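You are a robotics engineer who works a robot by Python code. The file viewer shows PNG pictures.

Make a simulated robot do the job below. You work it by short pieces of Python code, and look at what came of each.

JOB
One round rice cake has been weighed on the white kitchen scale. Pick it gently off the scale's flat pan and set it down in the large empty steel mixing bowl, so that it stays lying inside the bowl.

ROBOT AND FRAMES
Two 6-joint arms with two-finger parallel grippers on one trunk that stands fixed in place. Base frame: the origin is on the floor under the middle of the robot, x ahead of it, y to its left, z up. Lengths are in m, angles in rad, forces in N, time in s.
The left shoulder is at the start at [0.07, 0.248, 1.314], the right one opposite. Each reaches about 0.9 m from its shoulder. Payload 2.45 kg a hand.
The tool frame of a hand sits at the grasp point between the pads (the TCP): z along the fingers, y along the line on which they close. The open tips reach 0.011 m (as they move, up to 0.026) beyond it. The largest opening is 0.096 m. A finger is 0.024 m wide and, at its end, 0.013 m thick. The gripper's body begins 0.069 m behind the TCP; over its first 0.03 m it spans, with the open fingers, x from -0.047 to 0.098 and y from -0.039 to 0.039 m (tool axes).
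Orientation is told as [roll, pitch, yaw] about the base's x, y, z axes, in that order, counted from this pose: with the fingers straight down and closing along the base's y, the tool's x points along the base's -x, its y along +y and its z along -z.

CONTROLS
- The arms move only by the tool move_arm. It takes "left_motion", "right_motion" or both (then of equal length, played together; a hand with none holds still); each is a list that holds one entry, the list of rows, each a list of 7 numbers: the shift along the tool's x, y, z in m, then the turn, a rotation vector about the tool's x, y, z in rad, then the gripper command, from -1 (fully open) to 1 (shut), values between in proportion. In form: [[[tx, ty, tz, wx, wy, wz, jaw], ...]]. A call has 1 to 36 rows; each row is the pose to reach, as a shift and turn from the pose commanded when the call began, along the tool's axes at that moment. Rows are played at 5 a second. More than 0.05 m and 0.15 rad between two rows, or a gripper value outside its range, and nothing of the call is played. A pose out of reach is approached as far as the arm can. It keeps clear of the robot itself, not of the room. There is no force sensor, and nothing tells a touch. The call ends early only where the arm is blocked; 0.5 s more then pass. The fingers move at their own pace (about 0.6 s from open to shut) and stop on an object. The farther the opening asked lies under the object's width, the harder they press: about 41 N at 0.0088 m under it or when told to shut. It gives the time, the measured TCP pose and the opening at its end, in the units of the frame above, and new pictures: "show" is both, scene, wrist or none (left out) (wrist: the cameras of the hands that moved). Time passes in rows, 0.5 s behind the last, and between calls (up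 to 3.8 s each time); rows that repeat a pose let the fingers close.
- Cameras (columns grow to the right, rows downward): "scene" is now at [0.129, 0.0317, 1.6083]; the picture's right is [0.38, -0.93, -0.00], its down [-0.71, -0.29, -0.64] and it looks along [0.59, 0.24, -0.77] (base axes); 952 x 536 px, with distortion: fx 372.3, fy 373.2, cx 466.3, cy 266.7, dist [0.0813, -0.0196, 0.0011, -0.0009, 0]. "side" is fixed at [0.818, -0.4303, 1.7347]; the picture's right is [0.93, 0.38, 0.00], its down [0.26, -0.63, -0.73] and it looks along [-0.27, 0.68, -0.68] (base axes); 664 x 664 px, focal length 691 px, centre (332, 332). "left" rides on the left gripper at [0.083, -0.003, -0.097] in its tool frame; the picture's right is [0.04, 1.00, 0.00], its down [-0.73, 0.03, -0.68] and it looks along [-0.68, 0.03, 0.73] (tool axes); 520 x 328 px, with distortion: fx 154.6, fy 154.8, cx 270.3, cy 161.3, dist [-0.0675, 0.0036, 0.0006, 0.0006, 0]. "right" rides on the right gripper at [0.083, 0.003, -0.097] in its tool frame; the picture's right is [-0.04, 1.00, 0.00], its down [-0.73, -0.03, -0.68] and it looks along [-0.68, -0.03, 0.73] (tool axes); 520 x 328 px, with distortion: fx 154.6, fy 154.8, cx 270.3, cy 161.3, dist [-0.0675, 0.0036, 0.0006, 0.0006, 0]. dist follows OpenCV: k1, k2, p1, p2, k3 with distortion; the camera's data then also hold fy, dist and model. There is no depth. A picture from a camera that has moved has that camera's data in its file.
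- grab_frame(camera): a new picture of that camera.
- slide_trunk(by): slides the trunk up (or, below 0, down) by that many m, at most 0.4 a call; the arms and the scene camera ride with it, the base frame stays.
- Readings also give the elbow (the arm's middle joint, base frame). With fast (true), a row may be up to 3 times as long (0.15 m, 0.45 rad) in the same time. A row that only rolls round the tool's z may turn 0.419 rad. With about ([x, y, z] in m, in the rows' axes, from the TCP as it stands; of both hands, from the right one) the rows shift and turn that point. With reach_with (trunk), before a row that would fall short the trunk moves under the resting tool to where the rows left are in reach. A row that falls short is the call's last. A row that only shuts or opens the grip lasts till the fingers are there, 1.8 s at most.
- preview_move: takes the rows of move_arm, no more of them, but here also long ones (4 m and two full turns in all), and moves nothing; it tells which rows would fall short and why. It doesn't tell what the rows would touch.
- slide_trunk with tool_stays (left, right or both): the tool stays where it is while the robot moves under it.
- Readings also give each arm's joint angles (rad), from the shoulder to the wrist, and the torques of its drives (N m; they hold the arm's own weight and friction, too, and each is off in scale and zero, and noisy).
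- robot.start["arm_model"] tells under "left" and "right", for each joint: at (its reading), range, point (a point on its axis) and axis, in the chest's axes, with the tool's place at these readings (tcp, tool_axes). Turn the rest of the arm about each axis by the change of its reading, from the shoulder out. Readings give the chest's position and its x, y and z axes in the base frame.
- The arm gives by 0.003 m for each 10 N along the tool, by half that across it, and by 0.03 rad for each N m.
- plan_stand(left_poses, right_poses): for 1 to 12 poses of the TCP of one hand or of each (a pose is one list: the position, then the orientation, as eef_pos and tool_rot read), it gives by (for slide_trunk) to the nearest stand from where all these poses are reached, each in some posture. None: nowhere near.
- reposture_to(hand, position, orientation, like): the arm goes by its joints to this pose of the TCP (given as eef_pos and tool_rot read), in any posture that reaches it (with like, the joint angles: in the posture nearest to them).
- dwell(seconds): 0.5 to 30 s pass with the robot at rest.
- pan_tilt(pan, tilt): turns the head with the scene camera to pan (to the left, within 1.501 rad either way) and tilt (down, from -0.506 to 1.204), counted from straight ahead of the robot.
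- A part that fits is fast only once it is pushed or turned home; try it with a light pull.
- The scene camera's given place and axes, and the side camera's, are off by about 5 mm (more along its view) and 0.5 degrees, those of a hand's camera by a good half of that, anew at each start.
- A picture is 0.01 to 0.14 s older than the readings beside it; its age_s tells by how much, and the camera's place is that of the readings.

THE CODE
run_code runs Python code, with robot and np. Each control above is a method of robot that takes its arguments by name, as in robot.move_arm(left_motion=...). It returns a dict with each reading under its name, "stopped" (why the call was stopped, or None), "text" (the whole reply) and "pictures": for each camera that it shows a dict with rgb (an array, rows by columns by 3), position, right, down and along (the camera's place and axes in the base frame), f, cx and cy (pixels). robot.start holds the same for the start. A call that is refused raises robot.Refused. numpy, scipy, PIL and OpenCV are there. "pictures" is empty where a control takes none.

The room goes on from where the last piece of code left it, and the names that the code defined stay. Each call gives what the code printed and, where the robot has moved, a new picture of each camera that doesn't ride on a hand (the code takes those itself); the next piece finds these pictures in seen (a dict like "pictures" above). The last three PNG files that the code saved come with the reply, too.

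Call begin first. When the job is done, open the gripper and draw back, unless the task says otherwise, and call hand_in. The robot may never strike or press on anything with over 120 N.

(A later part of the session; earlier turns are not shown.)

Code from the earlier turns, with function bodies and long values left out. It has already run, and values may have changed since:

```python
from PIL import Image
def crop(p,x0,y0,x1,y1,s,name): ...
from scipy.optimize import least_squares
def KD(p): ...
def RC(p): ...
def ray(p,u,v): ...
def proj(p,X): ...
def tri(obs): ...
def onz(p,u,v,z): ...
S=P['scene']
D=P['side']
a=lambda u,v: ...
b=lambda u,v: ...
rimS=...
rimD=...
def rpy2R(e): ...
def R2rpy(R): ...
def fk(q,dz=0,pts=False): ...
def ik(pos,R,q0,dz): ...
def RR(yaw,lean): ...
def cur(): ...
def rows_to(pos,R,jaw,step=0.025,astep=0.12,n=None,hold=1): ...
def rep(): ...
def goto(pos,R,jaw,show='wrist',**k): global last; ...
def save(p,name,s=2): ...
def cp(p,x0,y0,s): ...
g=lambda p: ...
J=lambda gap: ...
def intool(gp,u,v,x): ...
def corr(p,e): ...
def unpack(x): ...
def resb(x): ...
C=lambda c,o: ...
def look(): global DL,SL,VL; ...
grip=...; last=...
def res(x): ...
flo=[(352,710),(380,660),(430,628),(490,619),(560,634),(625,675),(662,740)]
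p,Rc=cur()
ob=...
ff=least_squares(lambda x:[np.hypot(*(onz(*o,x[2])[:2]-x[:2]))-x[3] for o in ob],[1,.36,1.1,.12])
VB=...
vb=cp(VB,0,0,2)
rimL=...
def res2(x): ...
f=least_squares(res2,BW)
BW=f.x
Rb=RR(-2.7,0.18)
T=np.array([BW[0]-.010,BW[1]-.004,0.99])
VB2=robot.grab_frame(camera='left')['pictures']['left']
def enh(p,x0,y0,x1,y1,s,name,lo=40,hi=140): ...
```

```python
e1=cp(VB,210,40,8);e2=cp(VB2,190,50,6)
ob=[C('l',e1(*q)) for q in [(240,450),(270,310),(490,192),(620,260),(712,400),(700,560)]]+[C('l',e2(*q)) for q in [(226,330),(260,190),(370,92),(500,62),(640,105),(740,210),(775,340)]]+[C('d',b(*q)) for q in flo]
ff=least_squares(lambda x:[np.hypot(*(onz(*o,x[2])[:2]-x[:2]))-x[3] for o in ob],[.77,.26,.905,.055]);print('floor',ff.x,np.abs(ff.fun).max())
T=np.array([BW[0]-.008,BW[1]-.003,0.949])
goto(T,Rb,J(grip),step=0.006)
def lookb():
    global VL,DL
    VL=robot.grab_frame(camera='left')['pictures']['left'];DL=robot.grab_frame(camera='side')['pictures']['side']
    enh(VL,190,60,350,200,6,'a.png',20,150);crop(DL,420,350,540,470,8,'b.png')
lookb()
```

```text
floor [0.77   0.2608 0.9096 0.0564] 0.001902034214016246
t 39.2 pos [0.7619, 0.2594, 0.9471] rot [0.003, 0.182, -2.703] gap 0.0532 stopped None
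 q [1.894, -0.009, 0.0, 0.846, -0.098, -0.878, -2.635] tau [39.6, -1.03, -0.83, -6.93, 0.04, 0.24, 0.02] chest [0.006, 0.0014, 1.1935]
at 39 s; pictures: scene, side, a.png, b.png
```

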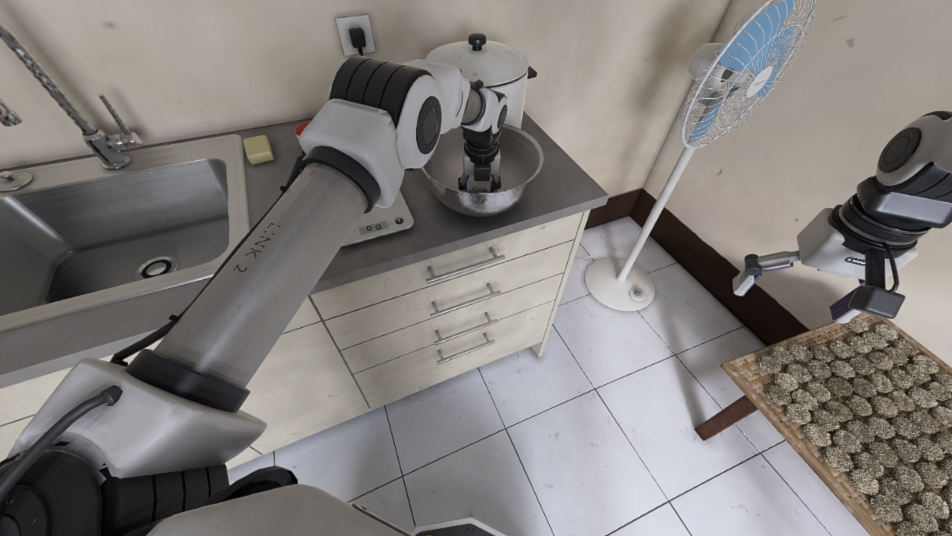

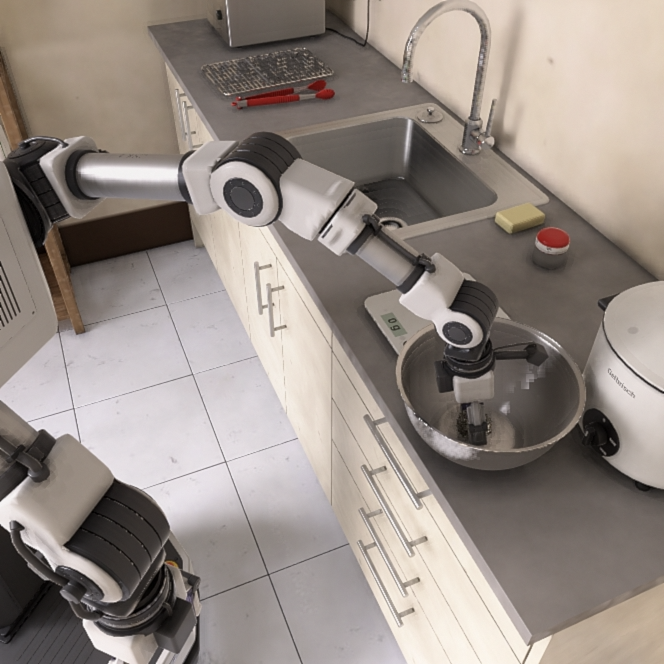

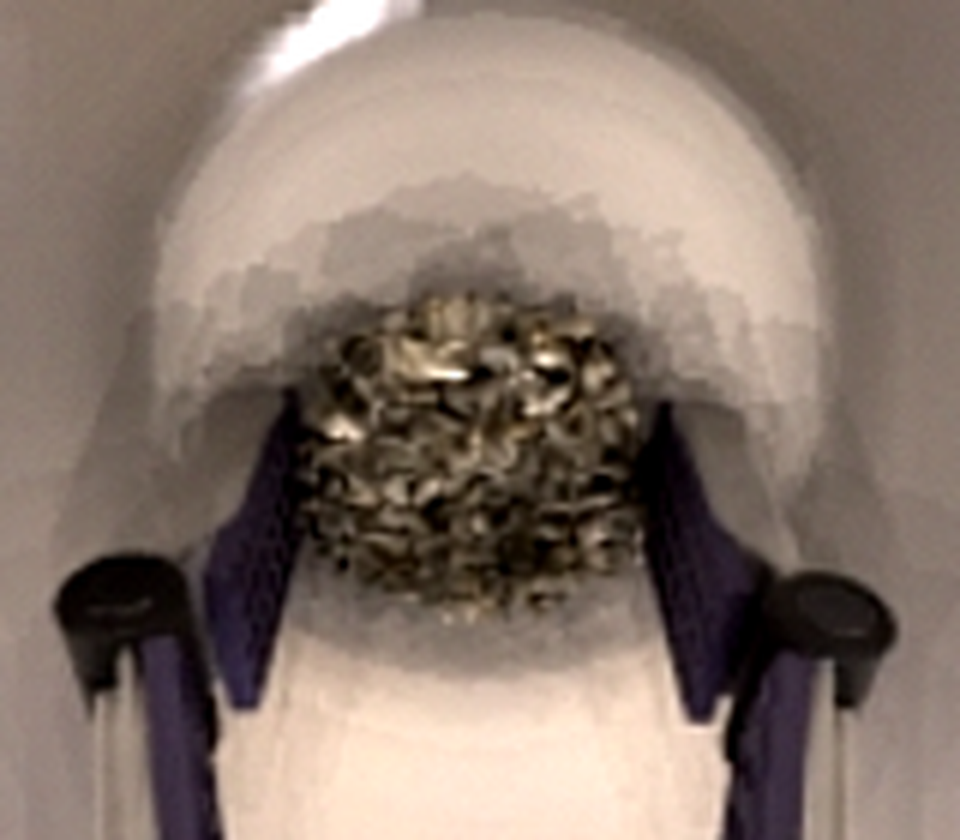

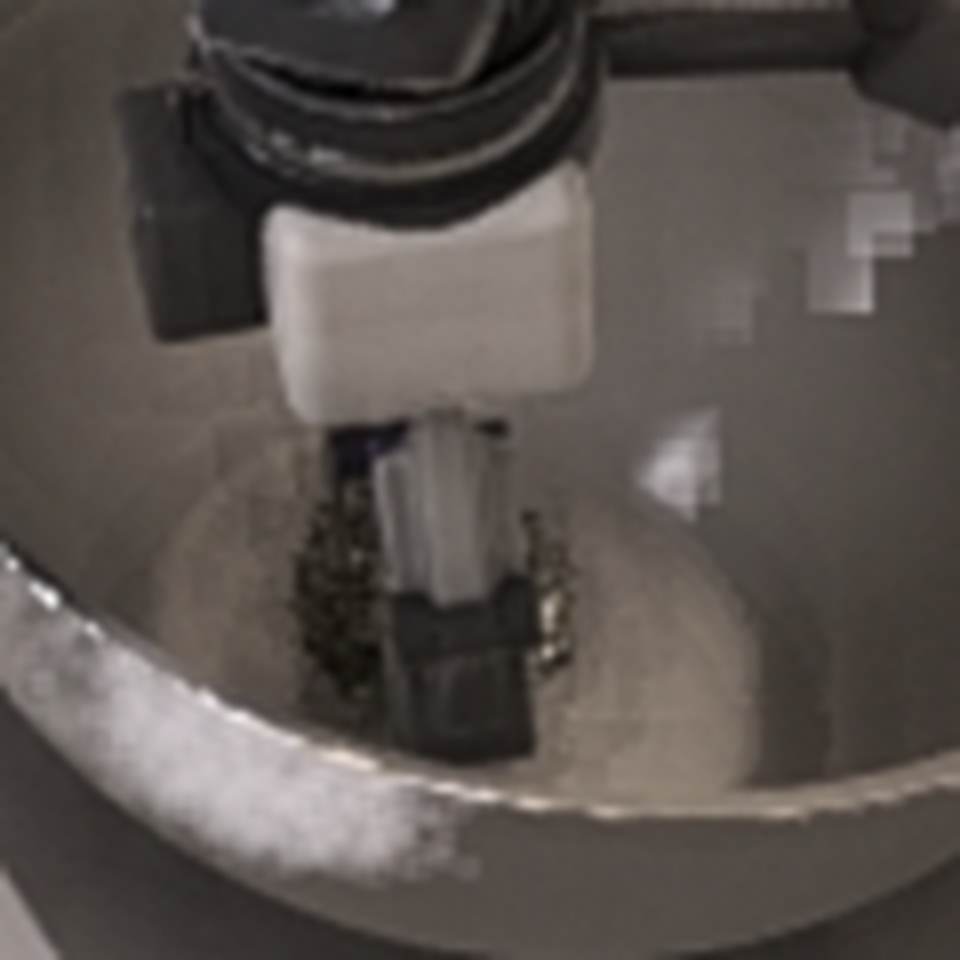

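```python
def down(dz,jaw):
    global last
    p,Rc=cur();d=Rc.T@np.array([0,0,-dz])
    last=robot.move_arm(left_motion=[[[*map(float,d*k),0,0,0,jaw] for k in (.5,1,1)]]);rep()
for dz in (.004,.003,.002,.002):
    down(dz,J(grip))
    if last['left_joint torques'][0]<35.5: break
lookb()
```

```text
t 40.0 pos [0.7602, 0.2586, 0.9434] rot [0.003, 0.182, -2.703] gap 0.0532 stopped None
 q [1.885, -0.009, 0.0, 0.843, -0.098, -0.873, -2.635] tau [40.53, -0.48, -0.99, -6.42, 0.05, 0.19, 0.06] chest [0.0059, 0.0015, 1.1935]
t 40.7 pos [0.761, 0.2587, 0.9412] rot [0.003, 0.182, -2.703] gap 0.0532 stopped None
 q [1.88, -0.009, 0.0, 0.841, -0.098, -0.869, -2.635] tau [38.95, -1.38, -1.06, -6.96, 0.02, 0.22, 0.07] chest [0.0059, 0.0015, 1.1935]
t 41.4 pos [0.7616, 0.258, 0.9405] rot [0.003, 0.182, -2.703] gap 0.0532 stopped None
 q [1.878, -0.009, 0.0, 0.84, -0.098, -0.869, -2.635] tau [38.42, 0.06, -1.21, -5.83, 0.02, 0.09, 0.06] chest [0.0057, 0.0013, 1.1935]
t 42.3 pos [0.7613, 0.2576, 0.94] rot [0.001, 0.184, -2.703] gap 0.0532 stopped None
 q [1.876, -0.01, 0.0, 0.84, -0.099, -0.869, -2.634] tau [36.63, -0.17, -1.01, -5.15, 0.12, -0.28, 0.02] chest [0.0056, 0.0014, 1.1935]
at 42 s; pictures: scene, side, a.png, b.png
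```

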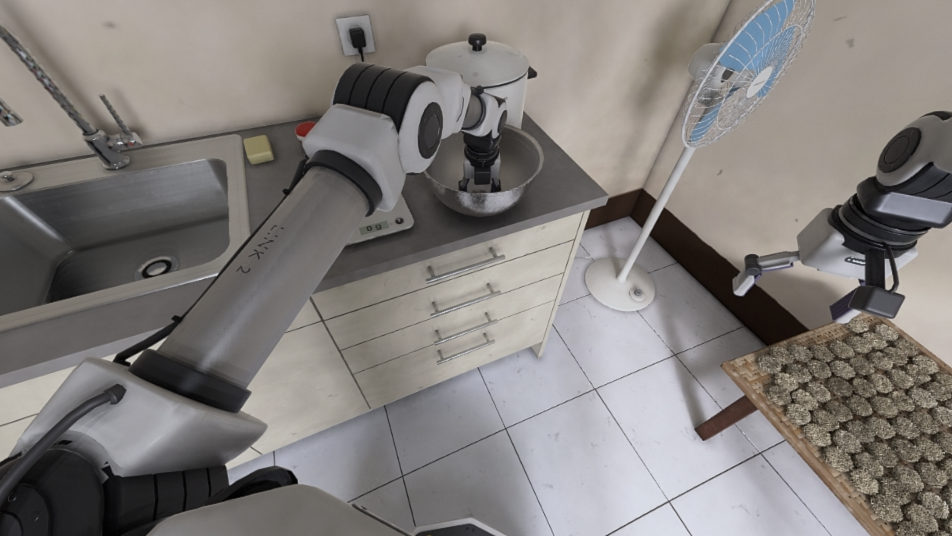

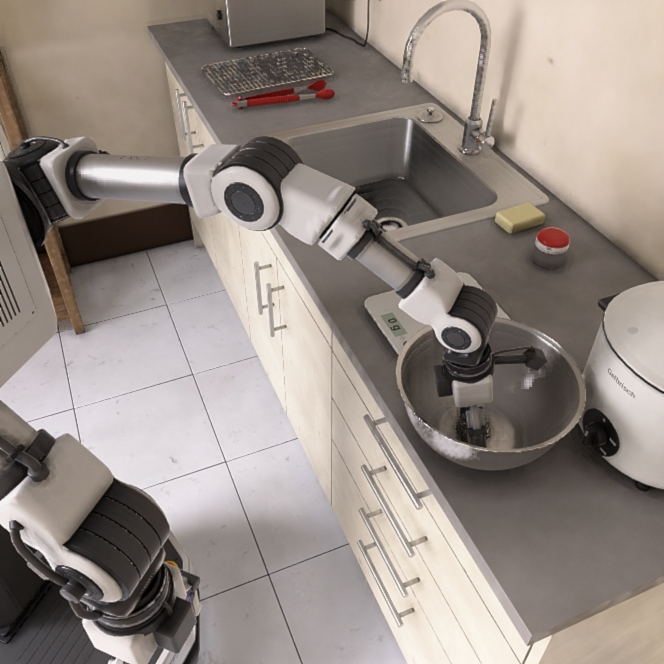

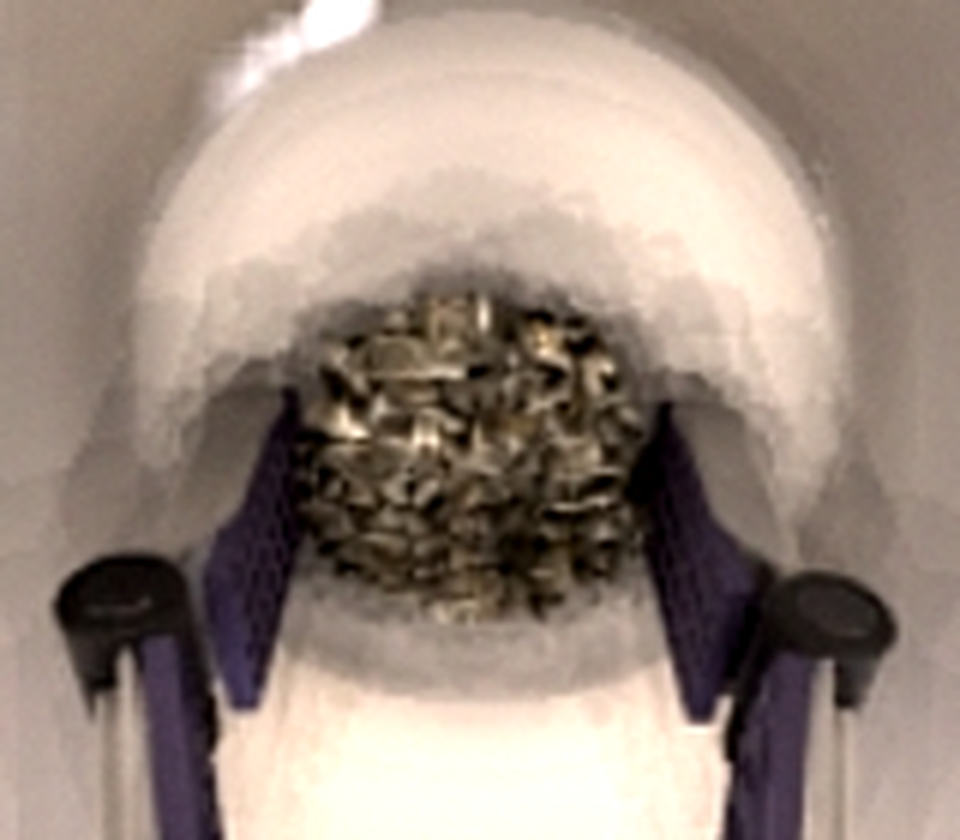

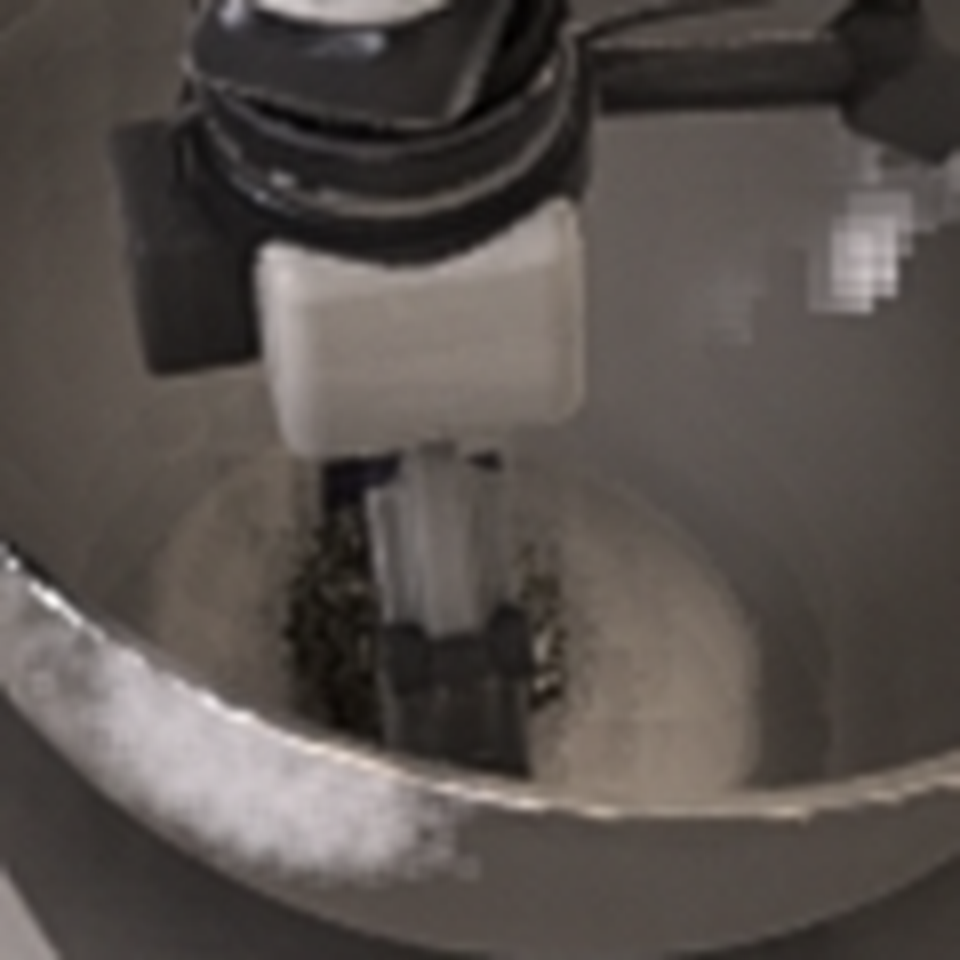

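```python
p,Rc=cur();u=Rc.T@np.array([0,0,1.])
rows=[[*map(float,u*h),0,0,0,J(g_)] for h,g_ in [(.0015,grip),(.002,.056),(.002,.060),(.002,.065),(.002,.070),(.002,.070)]]
last=robot.move_arm(left_motion=[rows]);rep()
assert last['left_finger_gap']>0.066
p,Rc=cur()
goto(p+[0,0,0.04],Rc,J(.070),step=0.007)
lookb()
p,Rc=cur()
goto([p[0]-.005,p[1],1.13],Rc,J(.070),step=0.018)
save(robot.grab_frame(camera='left')['pictures']['left'],'c.png')
```

```text
t 43.5 pos [0.7603, 0.2591, 0.9396] rot [-0.001, 0.176, -2.696] gap 0.0704 stopped None
 q [1.873, -0.009, 0.0, 0.831, -0.099, -0.88, -2.63] tau [39.05, 0.11, -0.86, -6.58, 0.06, 0.0, 0.01] chest [0.0059, 0.0014, 1.1935]
t 45.1 pos [0.7588, 0.2592, 0.9802] rot [-0.002, 0.179, -2.7] gap 0.0704 stopped None
 q [1.946, -0.01, 0.0, 0.855, -0.094, -0.927, -2.635] tau [38.47, 0.43, -1.22, -6.97, 0.1, 0.06, -0.04] chest [0.0056, 0.0013, 1.1935]
t 47.4 pos [0.7546, 0.2587, 1.128] rot [-0.001, 0.18, -2.698] gap 0.0704 stopped None
 q [2.133, -0.01, 0.0, 0.768, -0.08, -1.201, -2.665] tau [37.46, -0.23, -0.88, -7.74, -0.02, 0.08, 0.01] chest [0.0057, 0.0014, 1.1935]
at 47 s; pictures: scene, side, a.png, b.png, c.png
```

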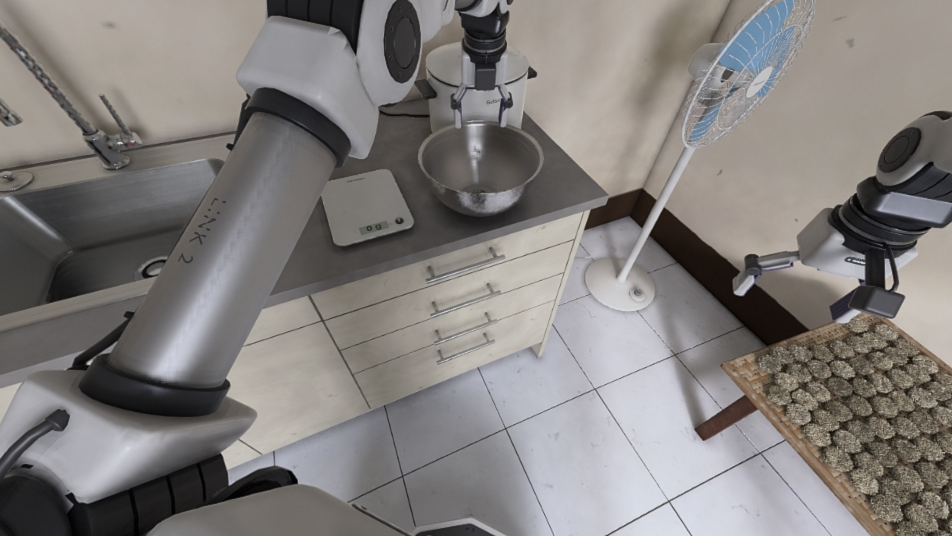

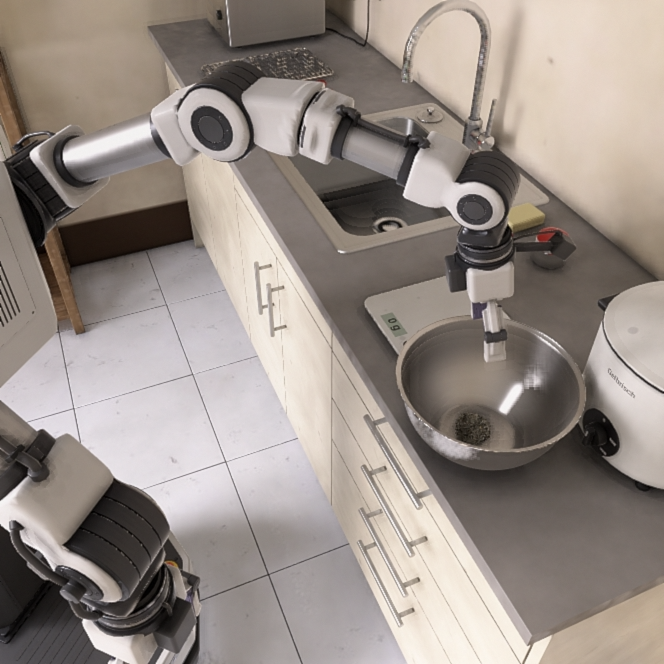

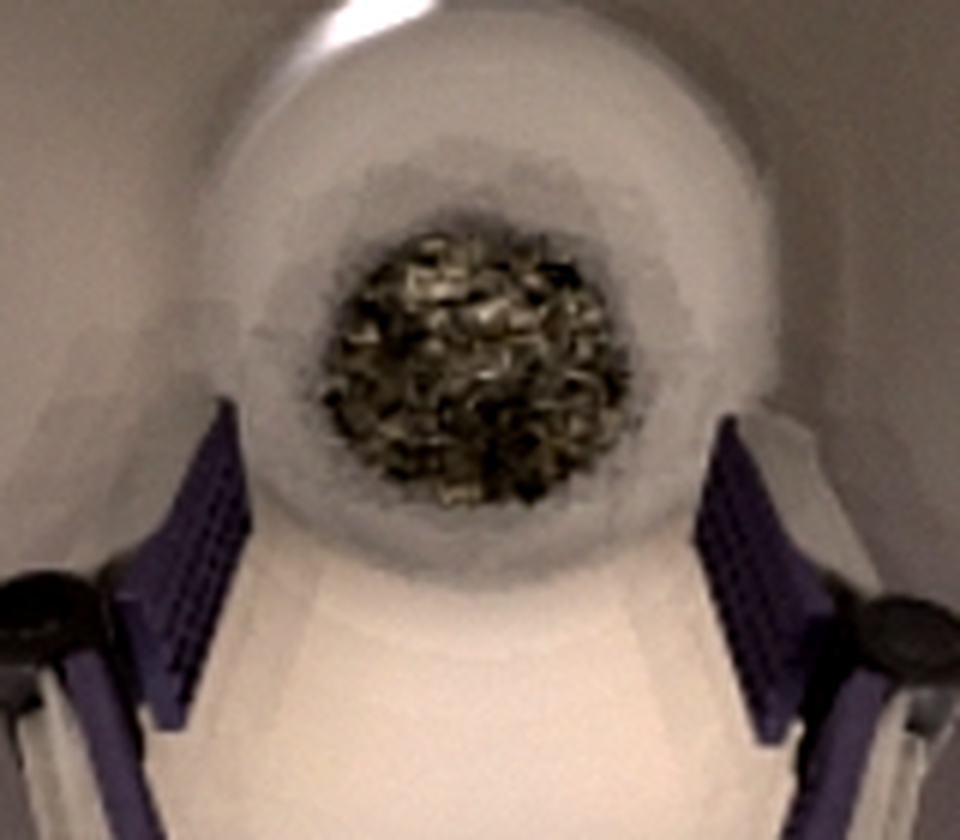

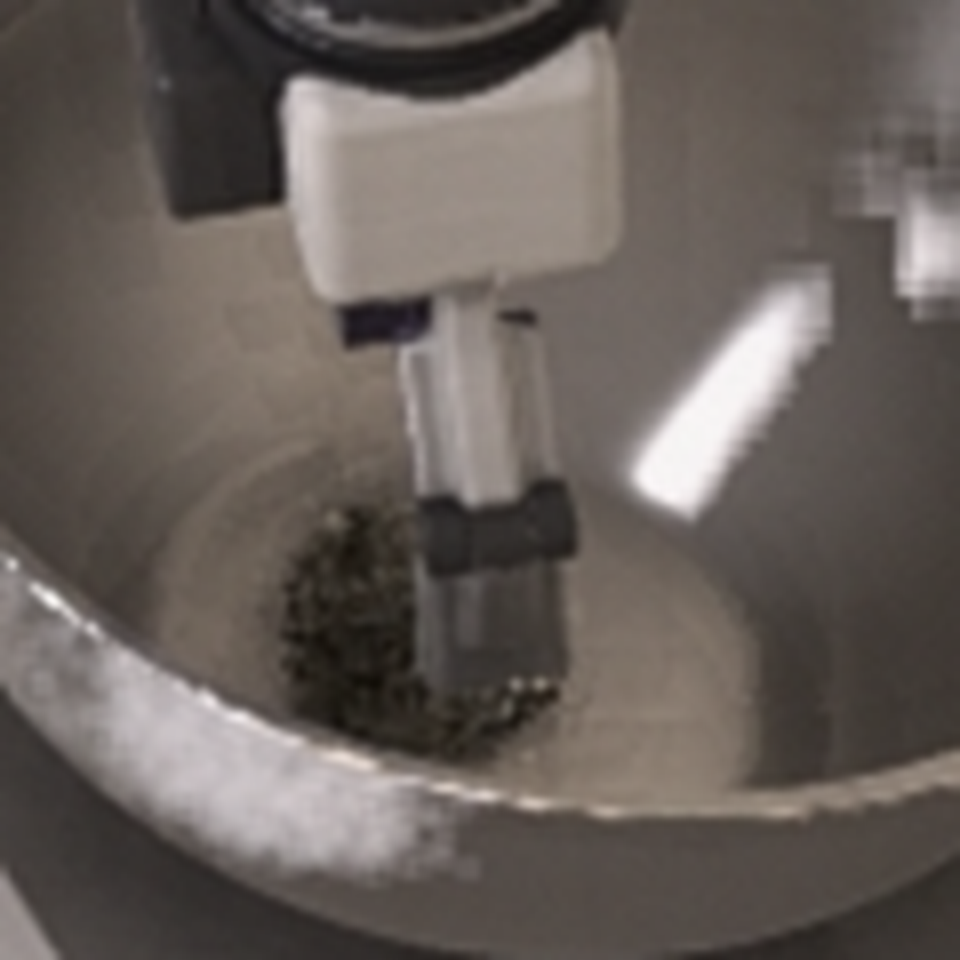

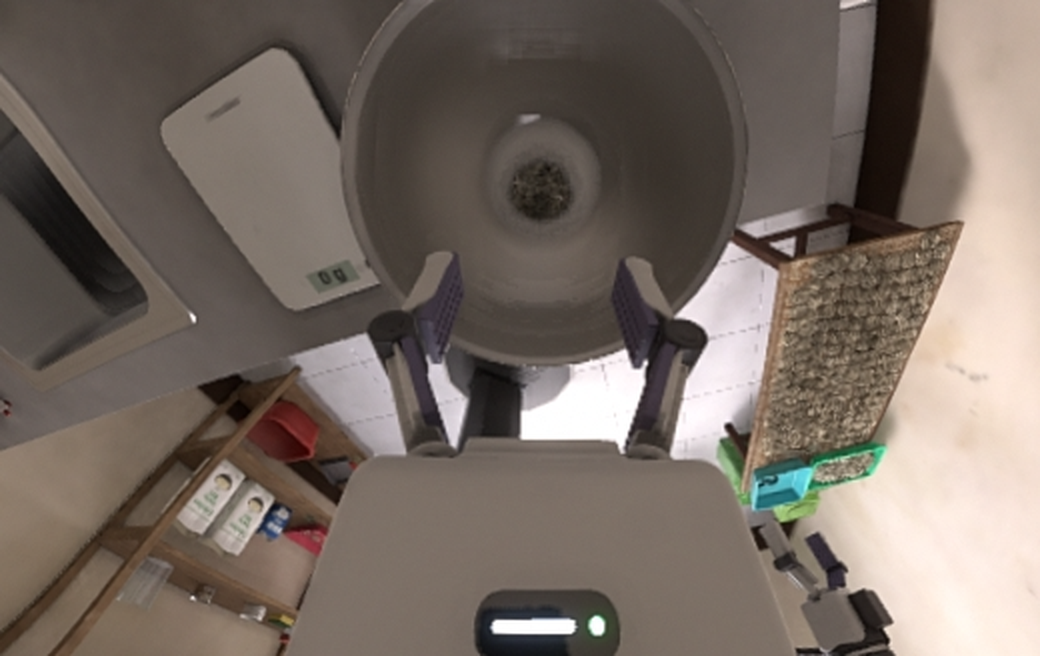

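```python
goto([0.58,0.36,1.20],RR(-2.45,0.15),-1,step=0.022)
last=robot.dwell(seconds=4)
DF=robot.grab_frame(camera='side')['pictures']['side']
im=np.hstack([D['rgb'][190:510,350:664],DF['rgb'][190:510,350:664]])
Image.fromarray(im).resize((im.shape[1]*2,im.shape[0]*2),Image.LANCZOS).save('a.png')
```

```text
t 50.2 pos [0.5787, 0.3599, 1.2006] rot [-0.003, 0.149, -2.453] gap 0.096 stopped None
 q [2.698, 0.225, 0.0, 1.56, -0.339, -1.025, -2.4] tau [26.03, -7.39, -1.07, -6.68, -0.04, -0.02, 0.05] chest [0.0047, 0.0011, 1.1935]
at 54 s; pictures: scene, side, a.png
```

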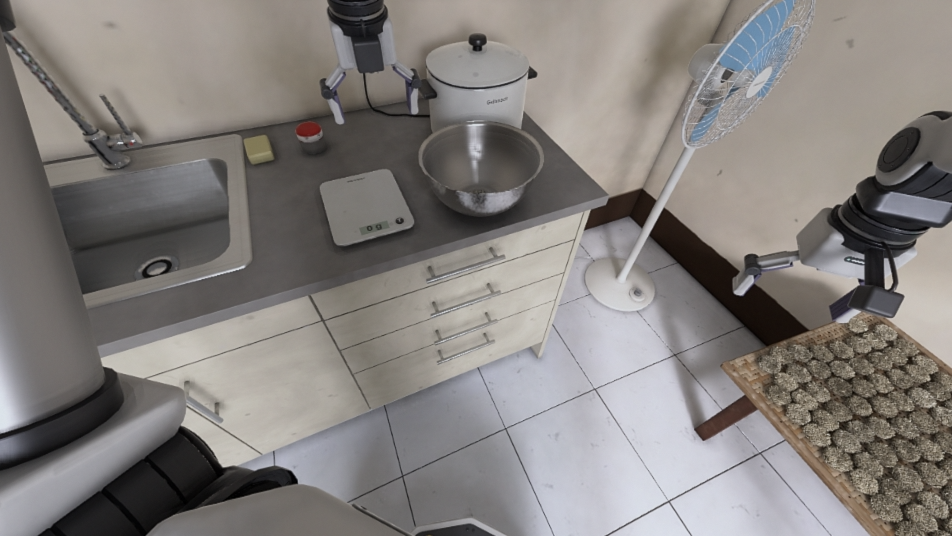

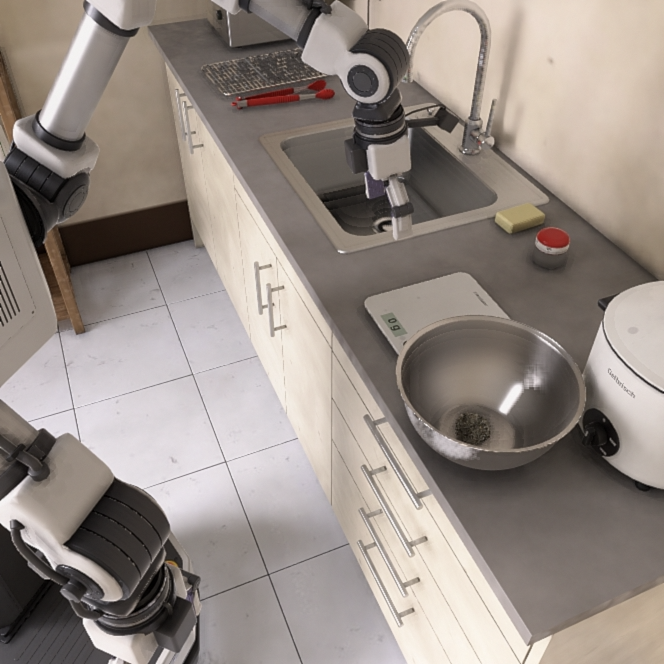

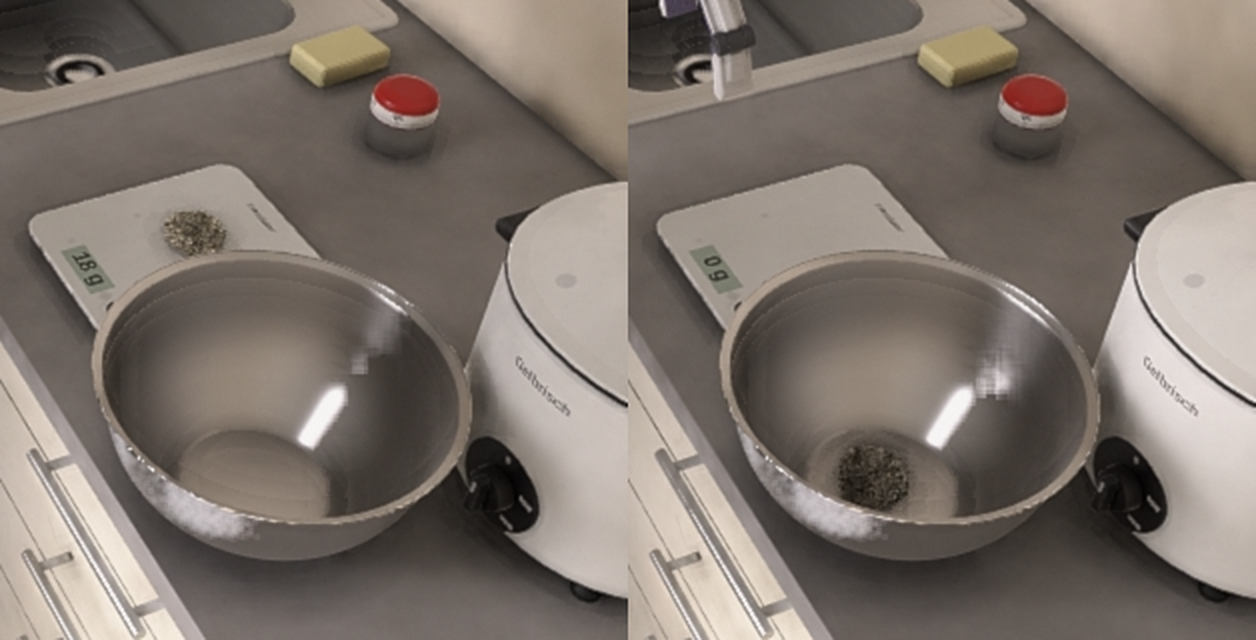

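Request:
hand_in()

```text
Handed in.
```

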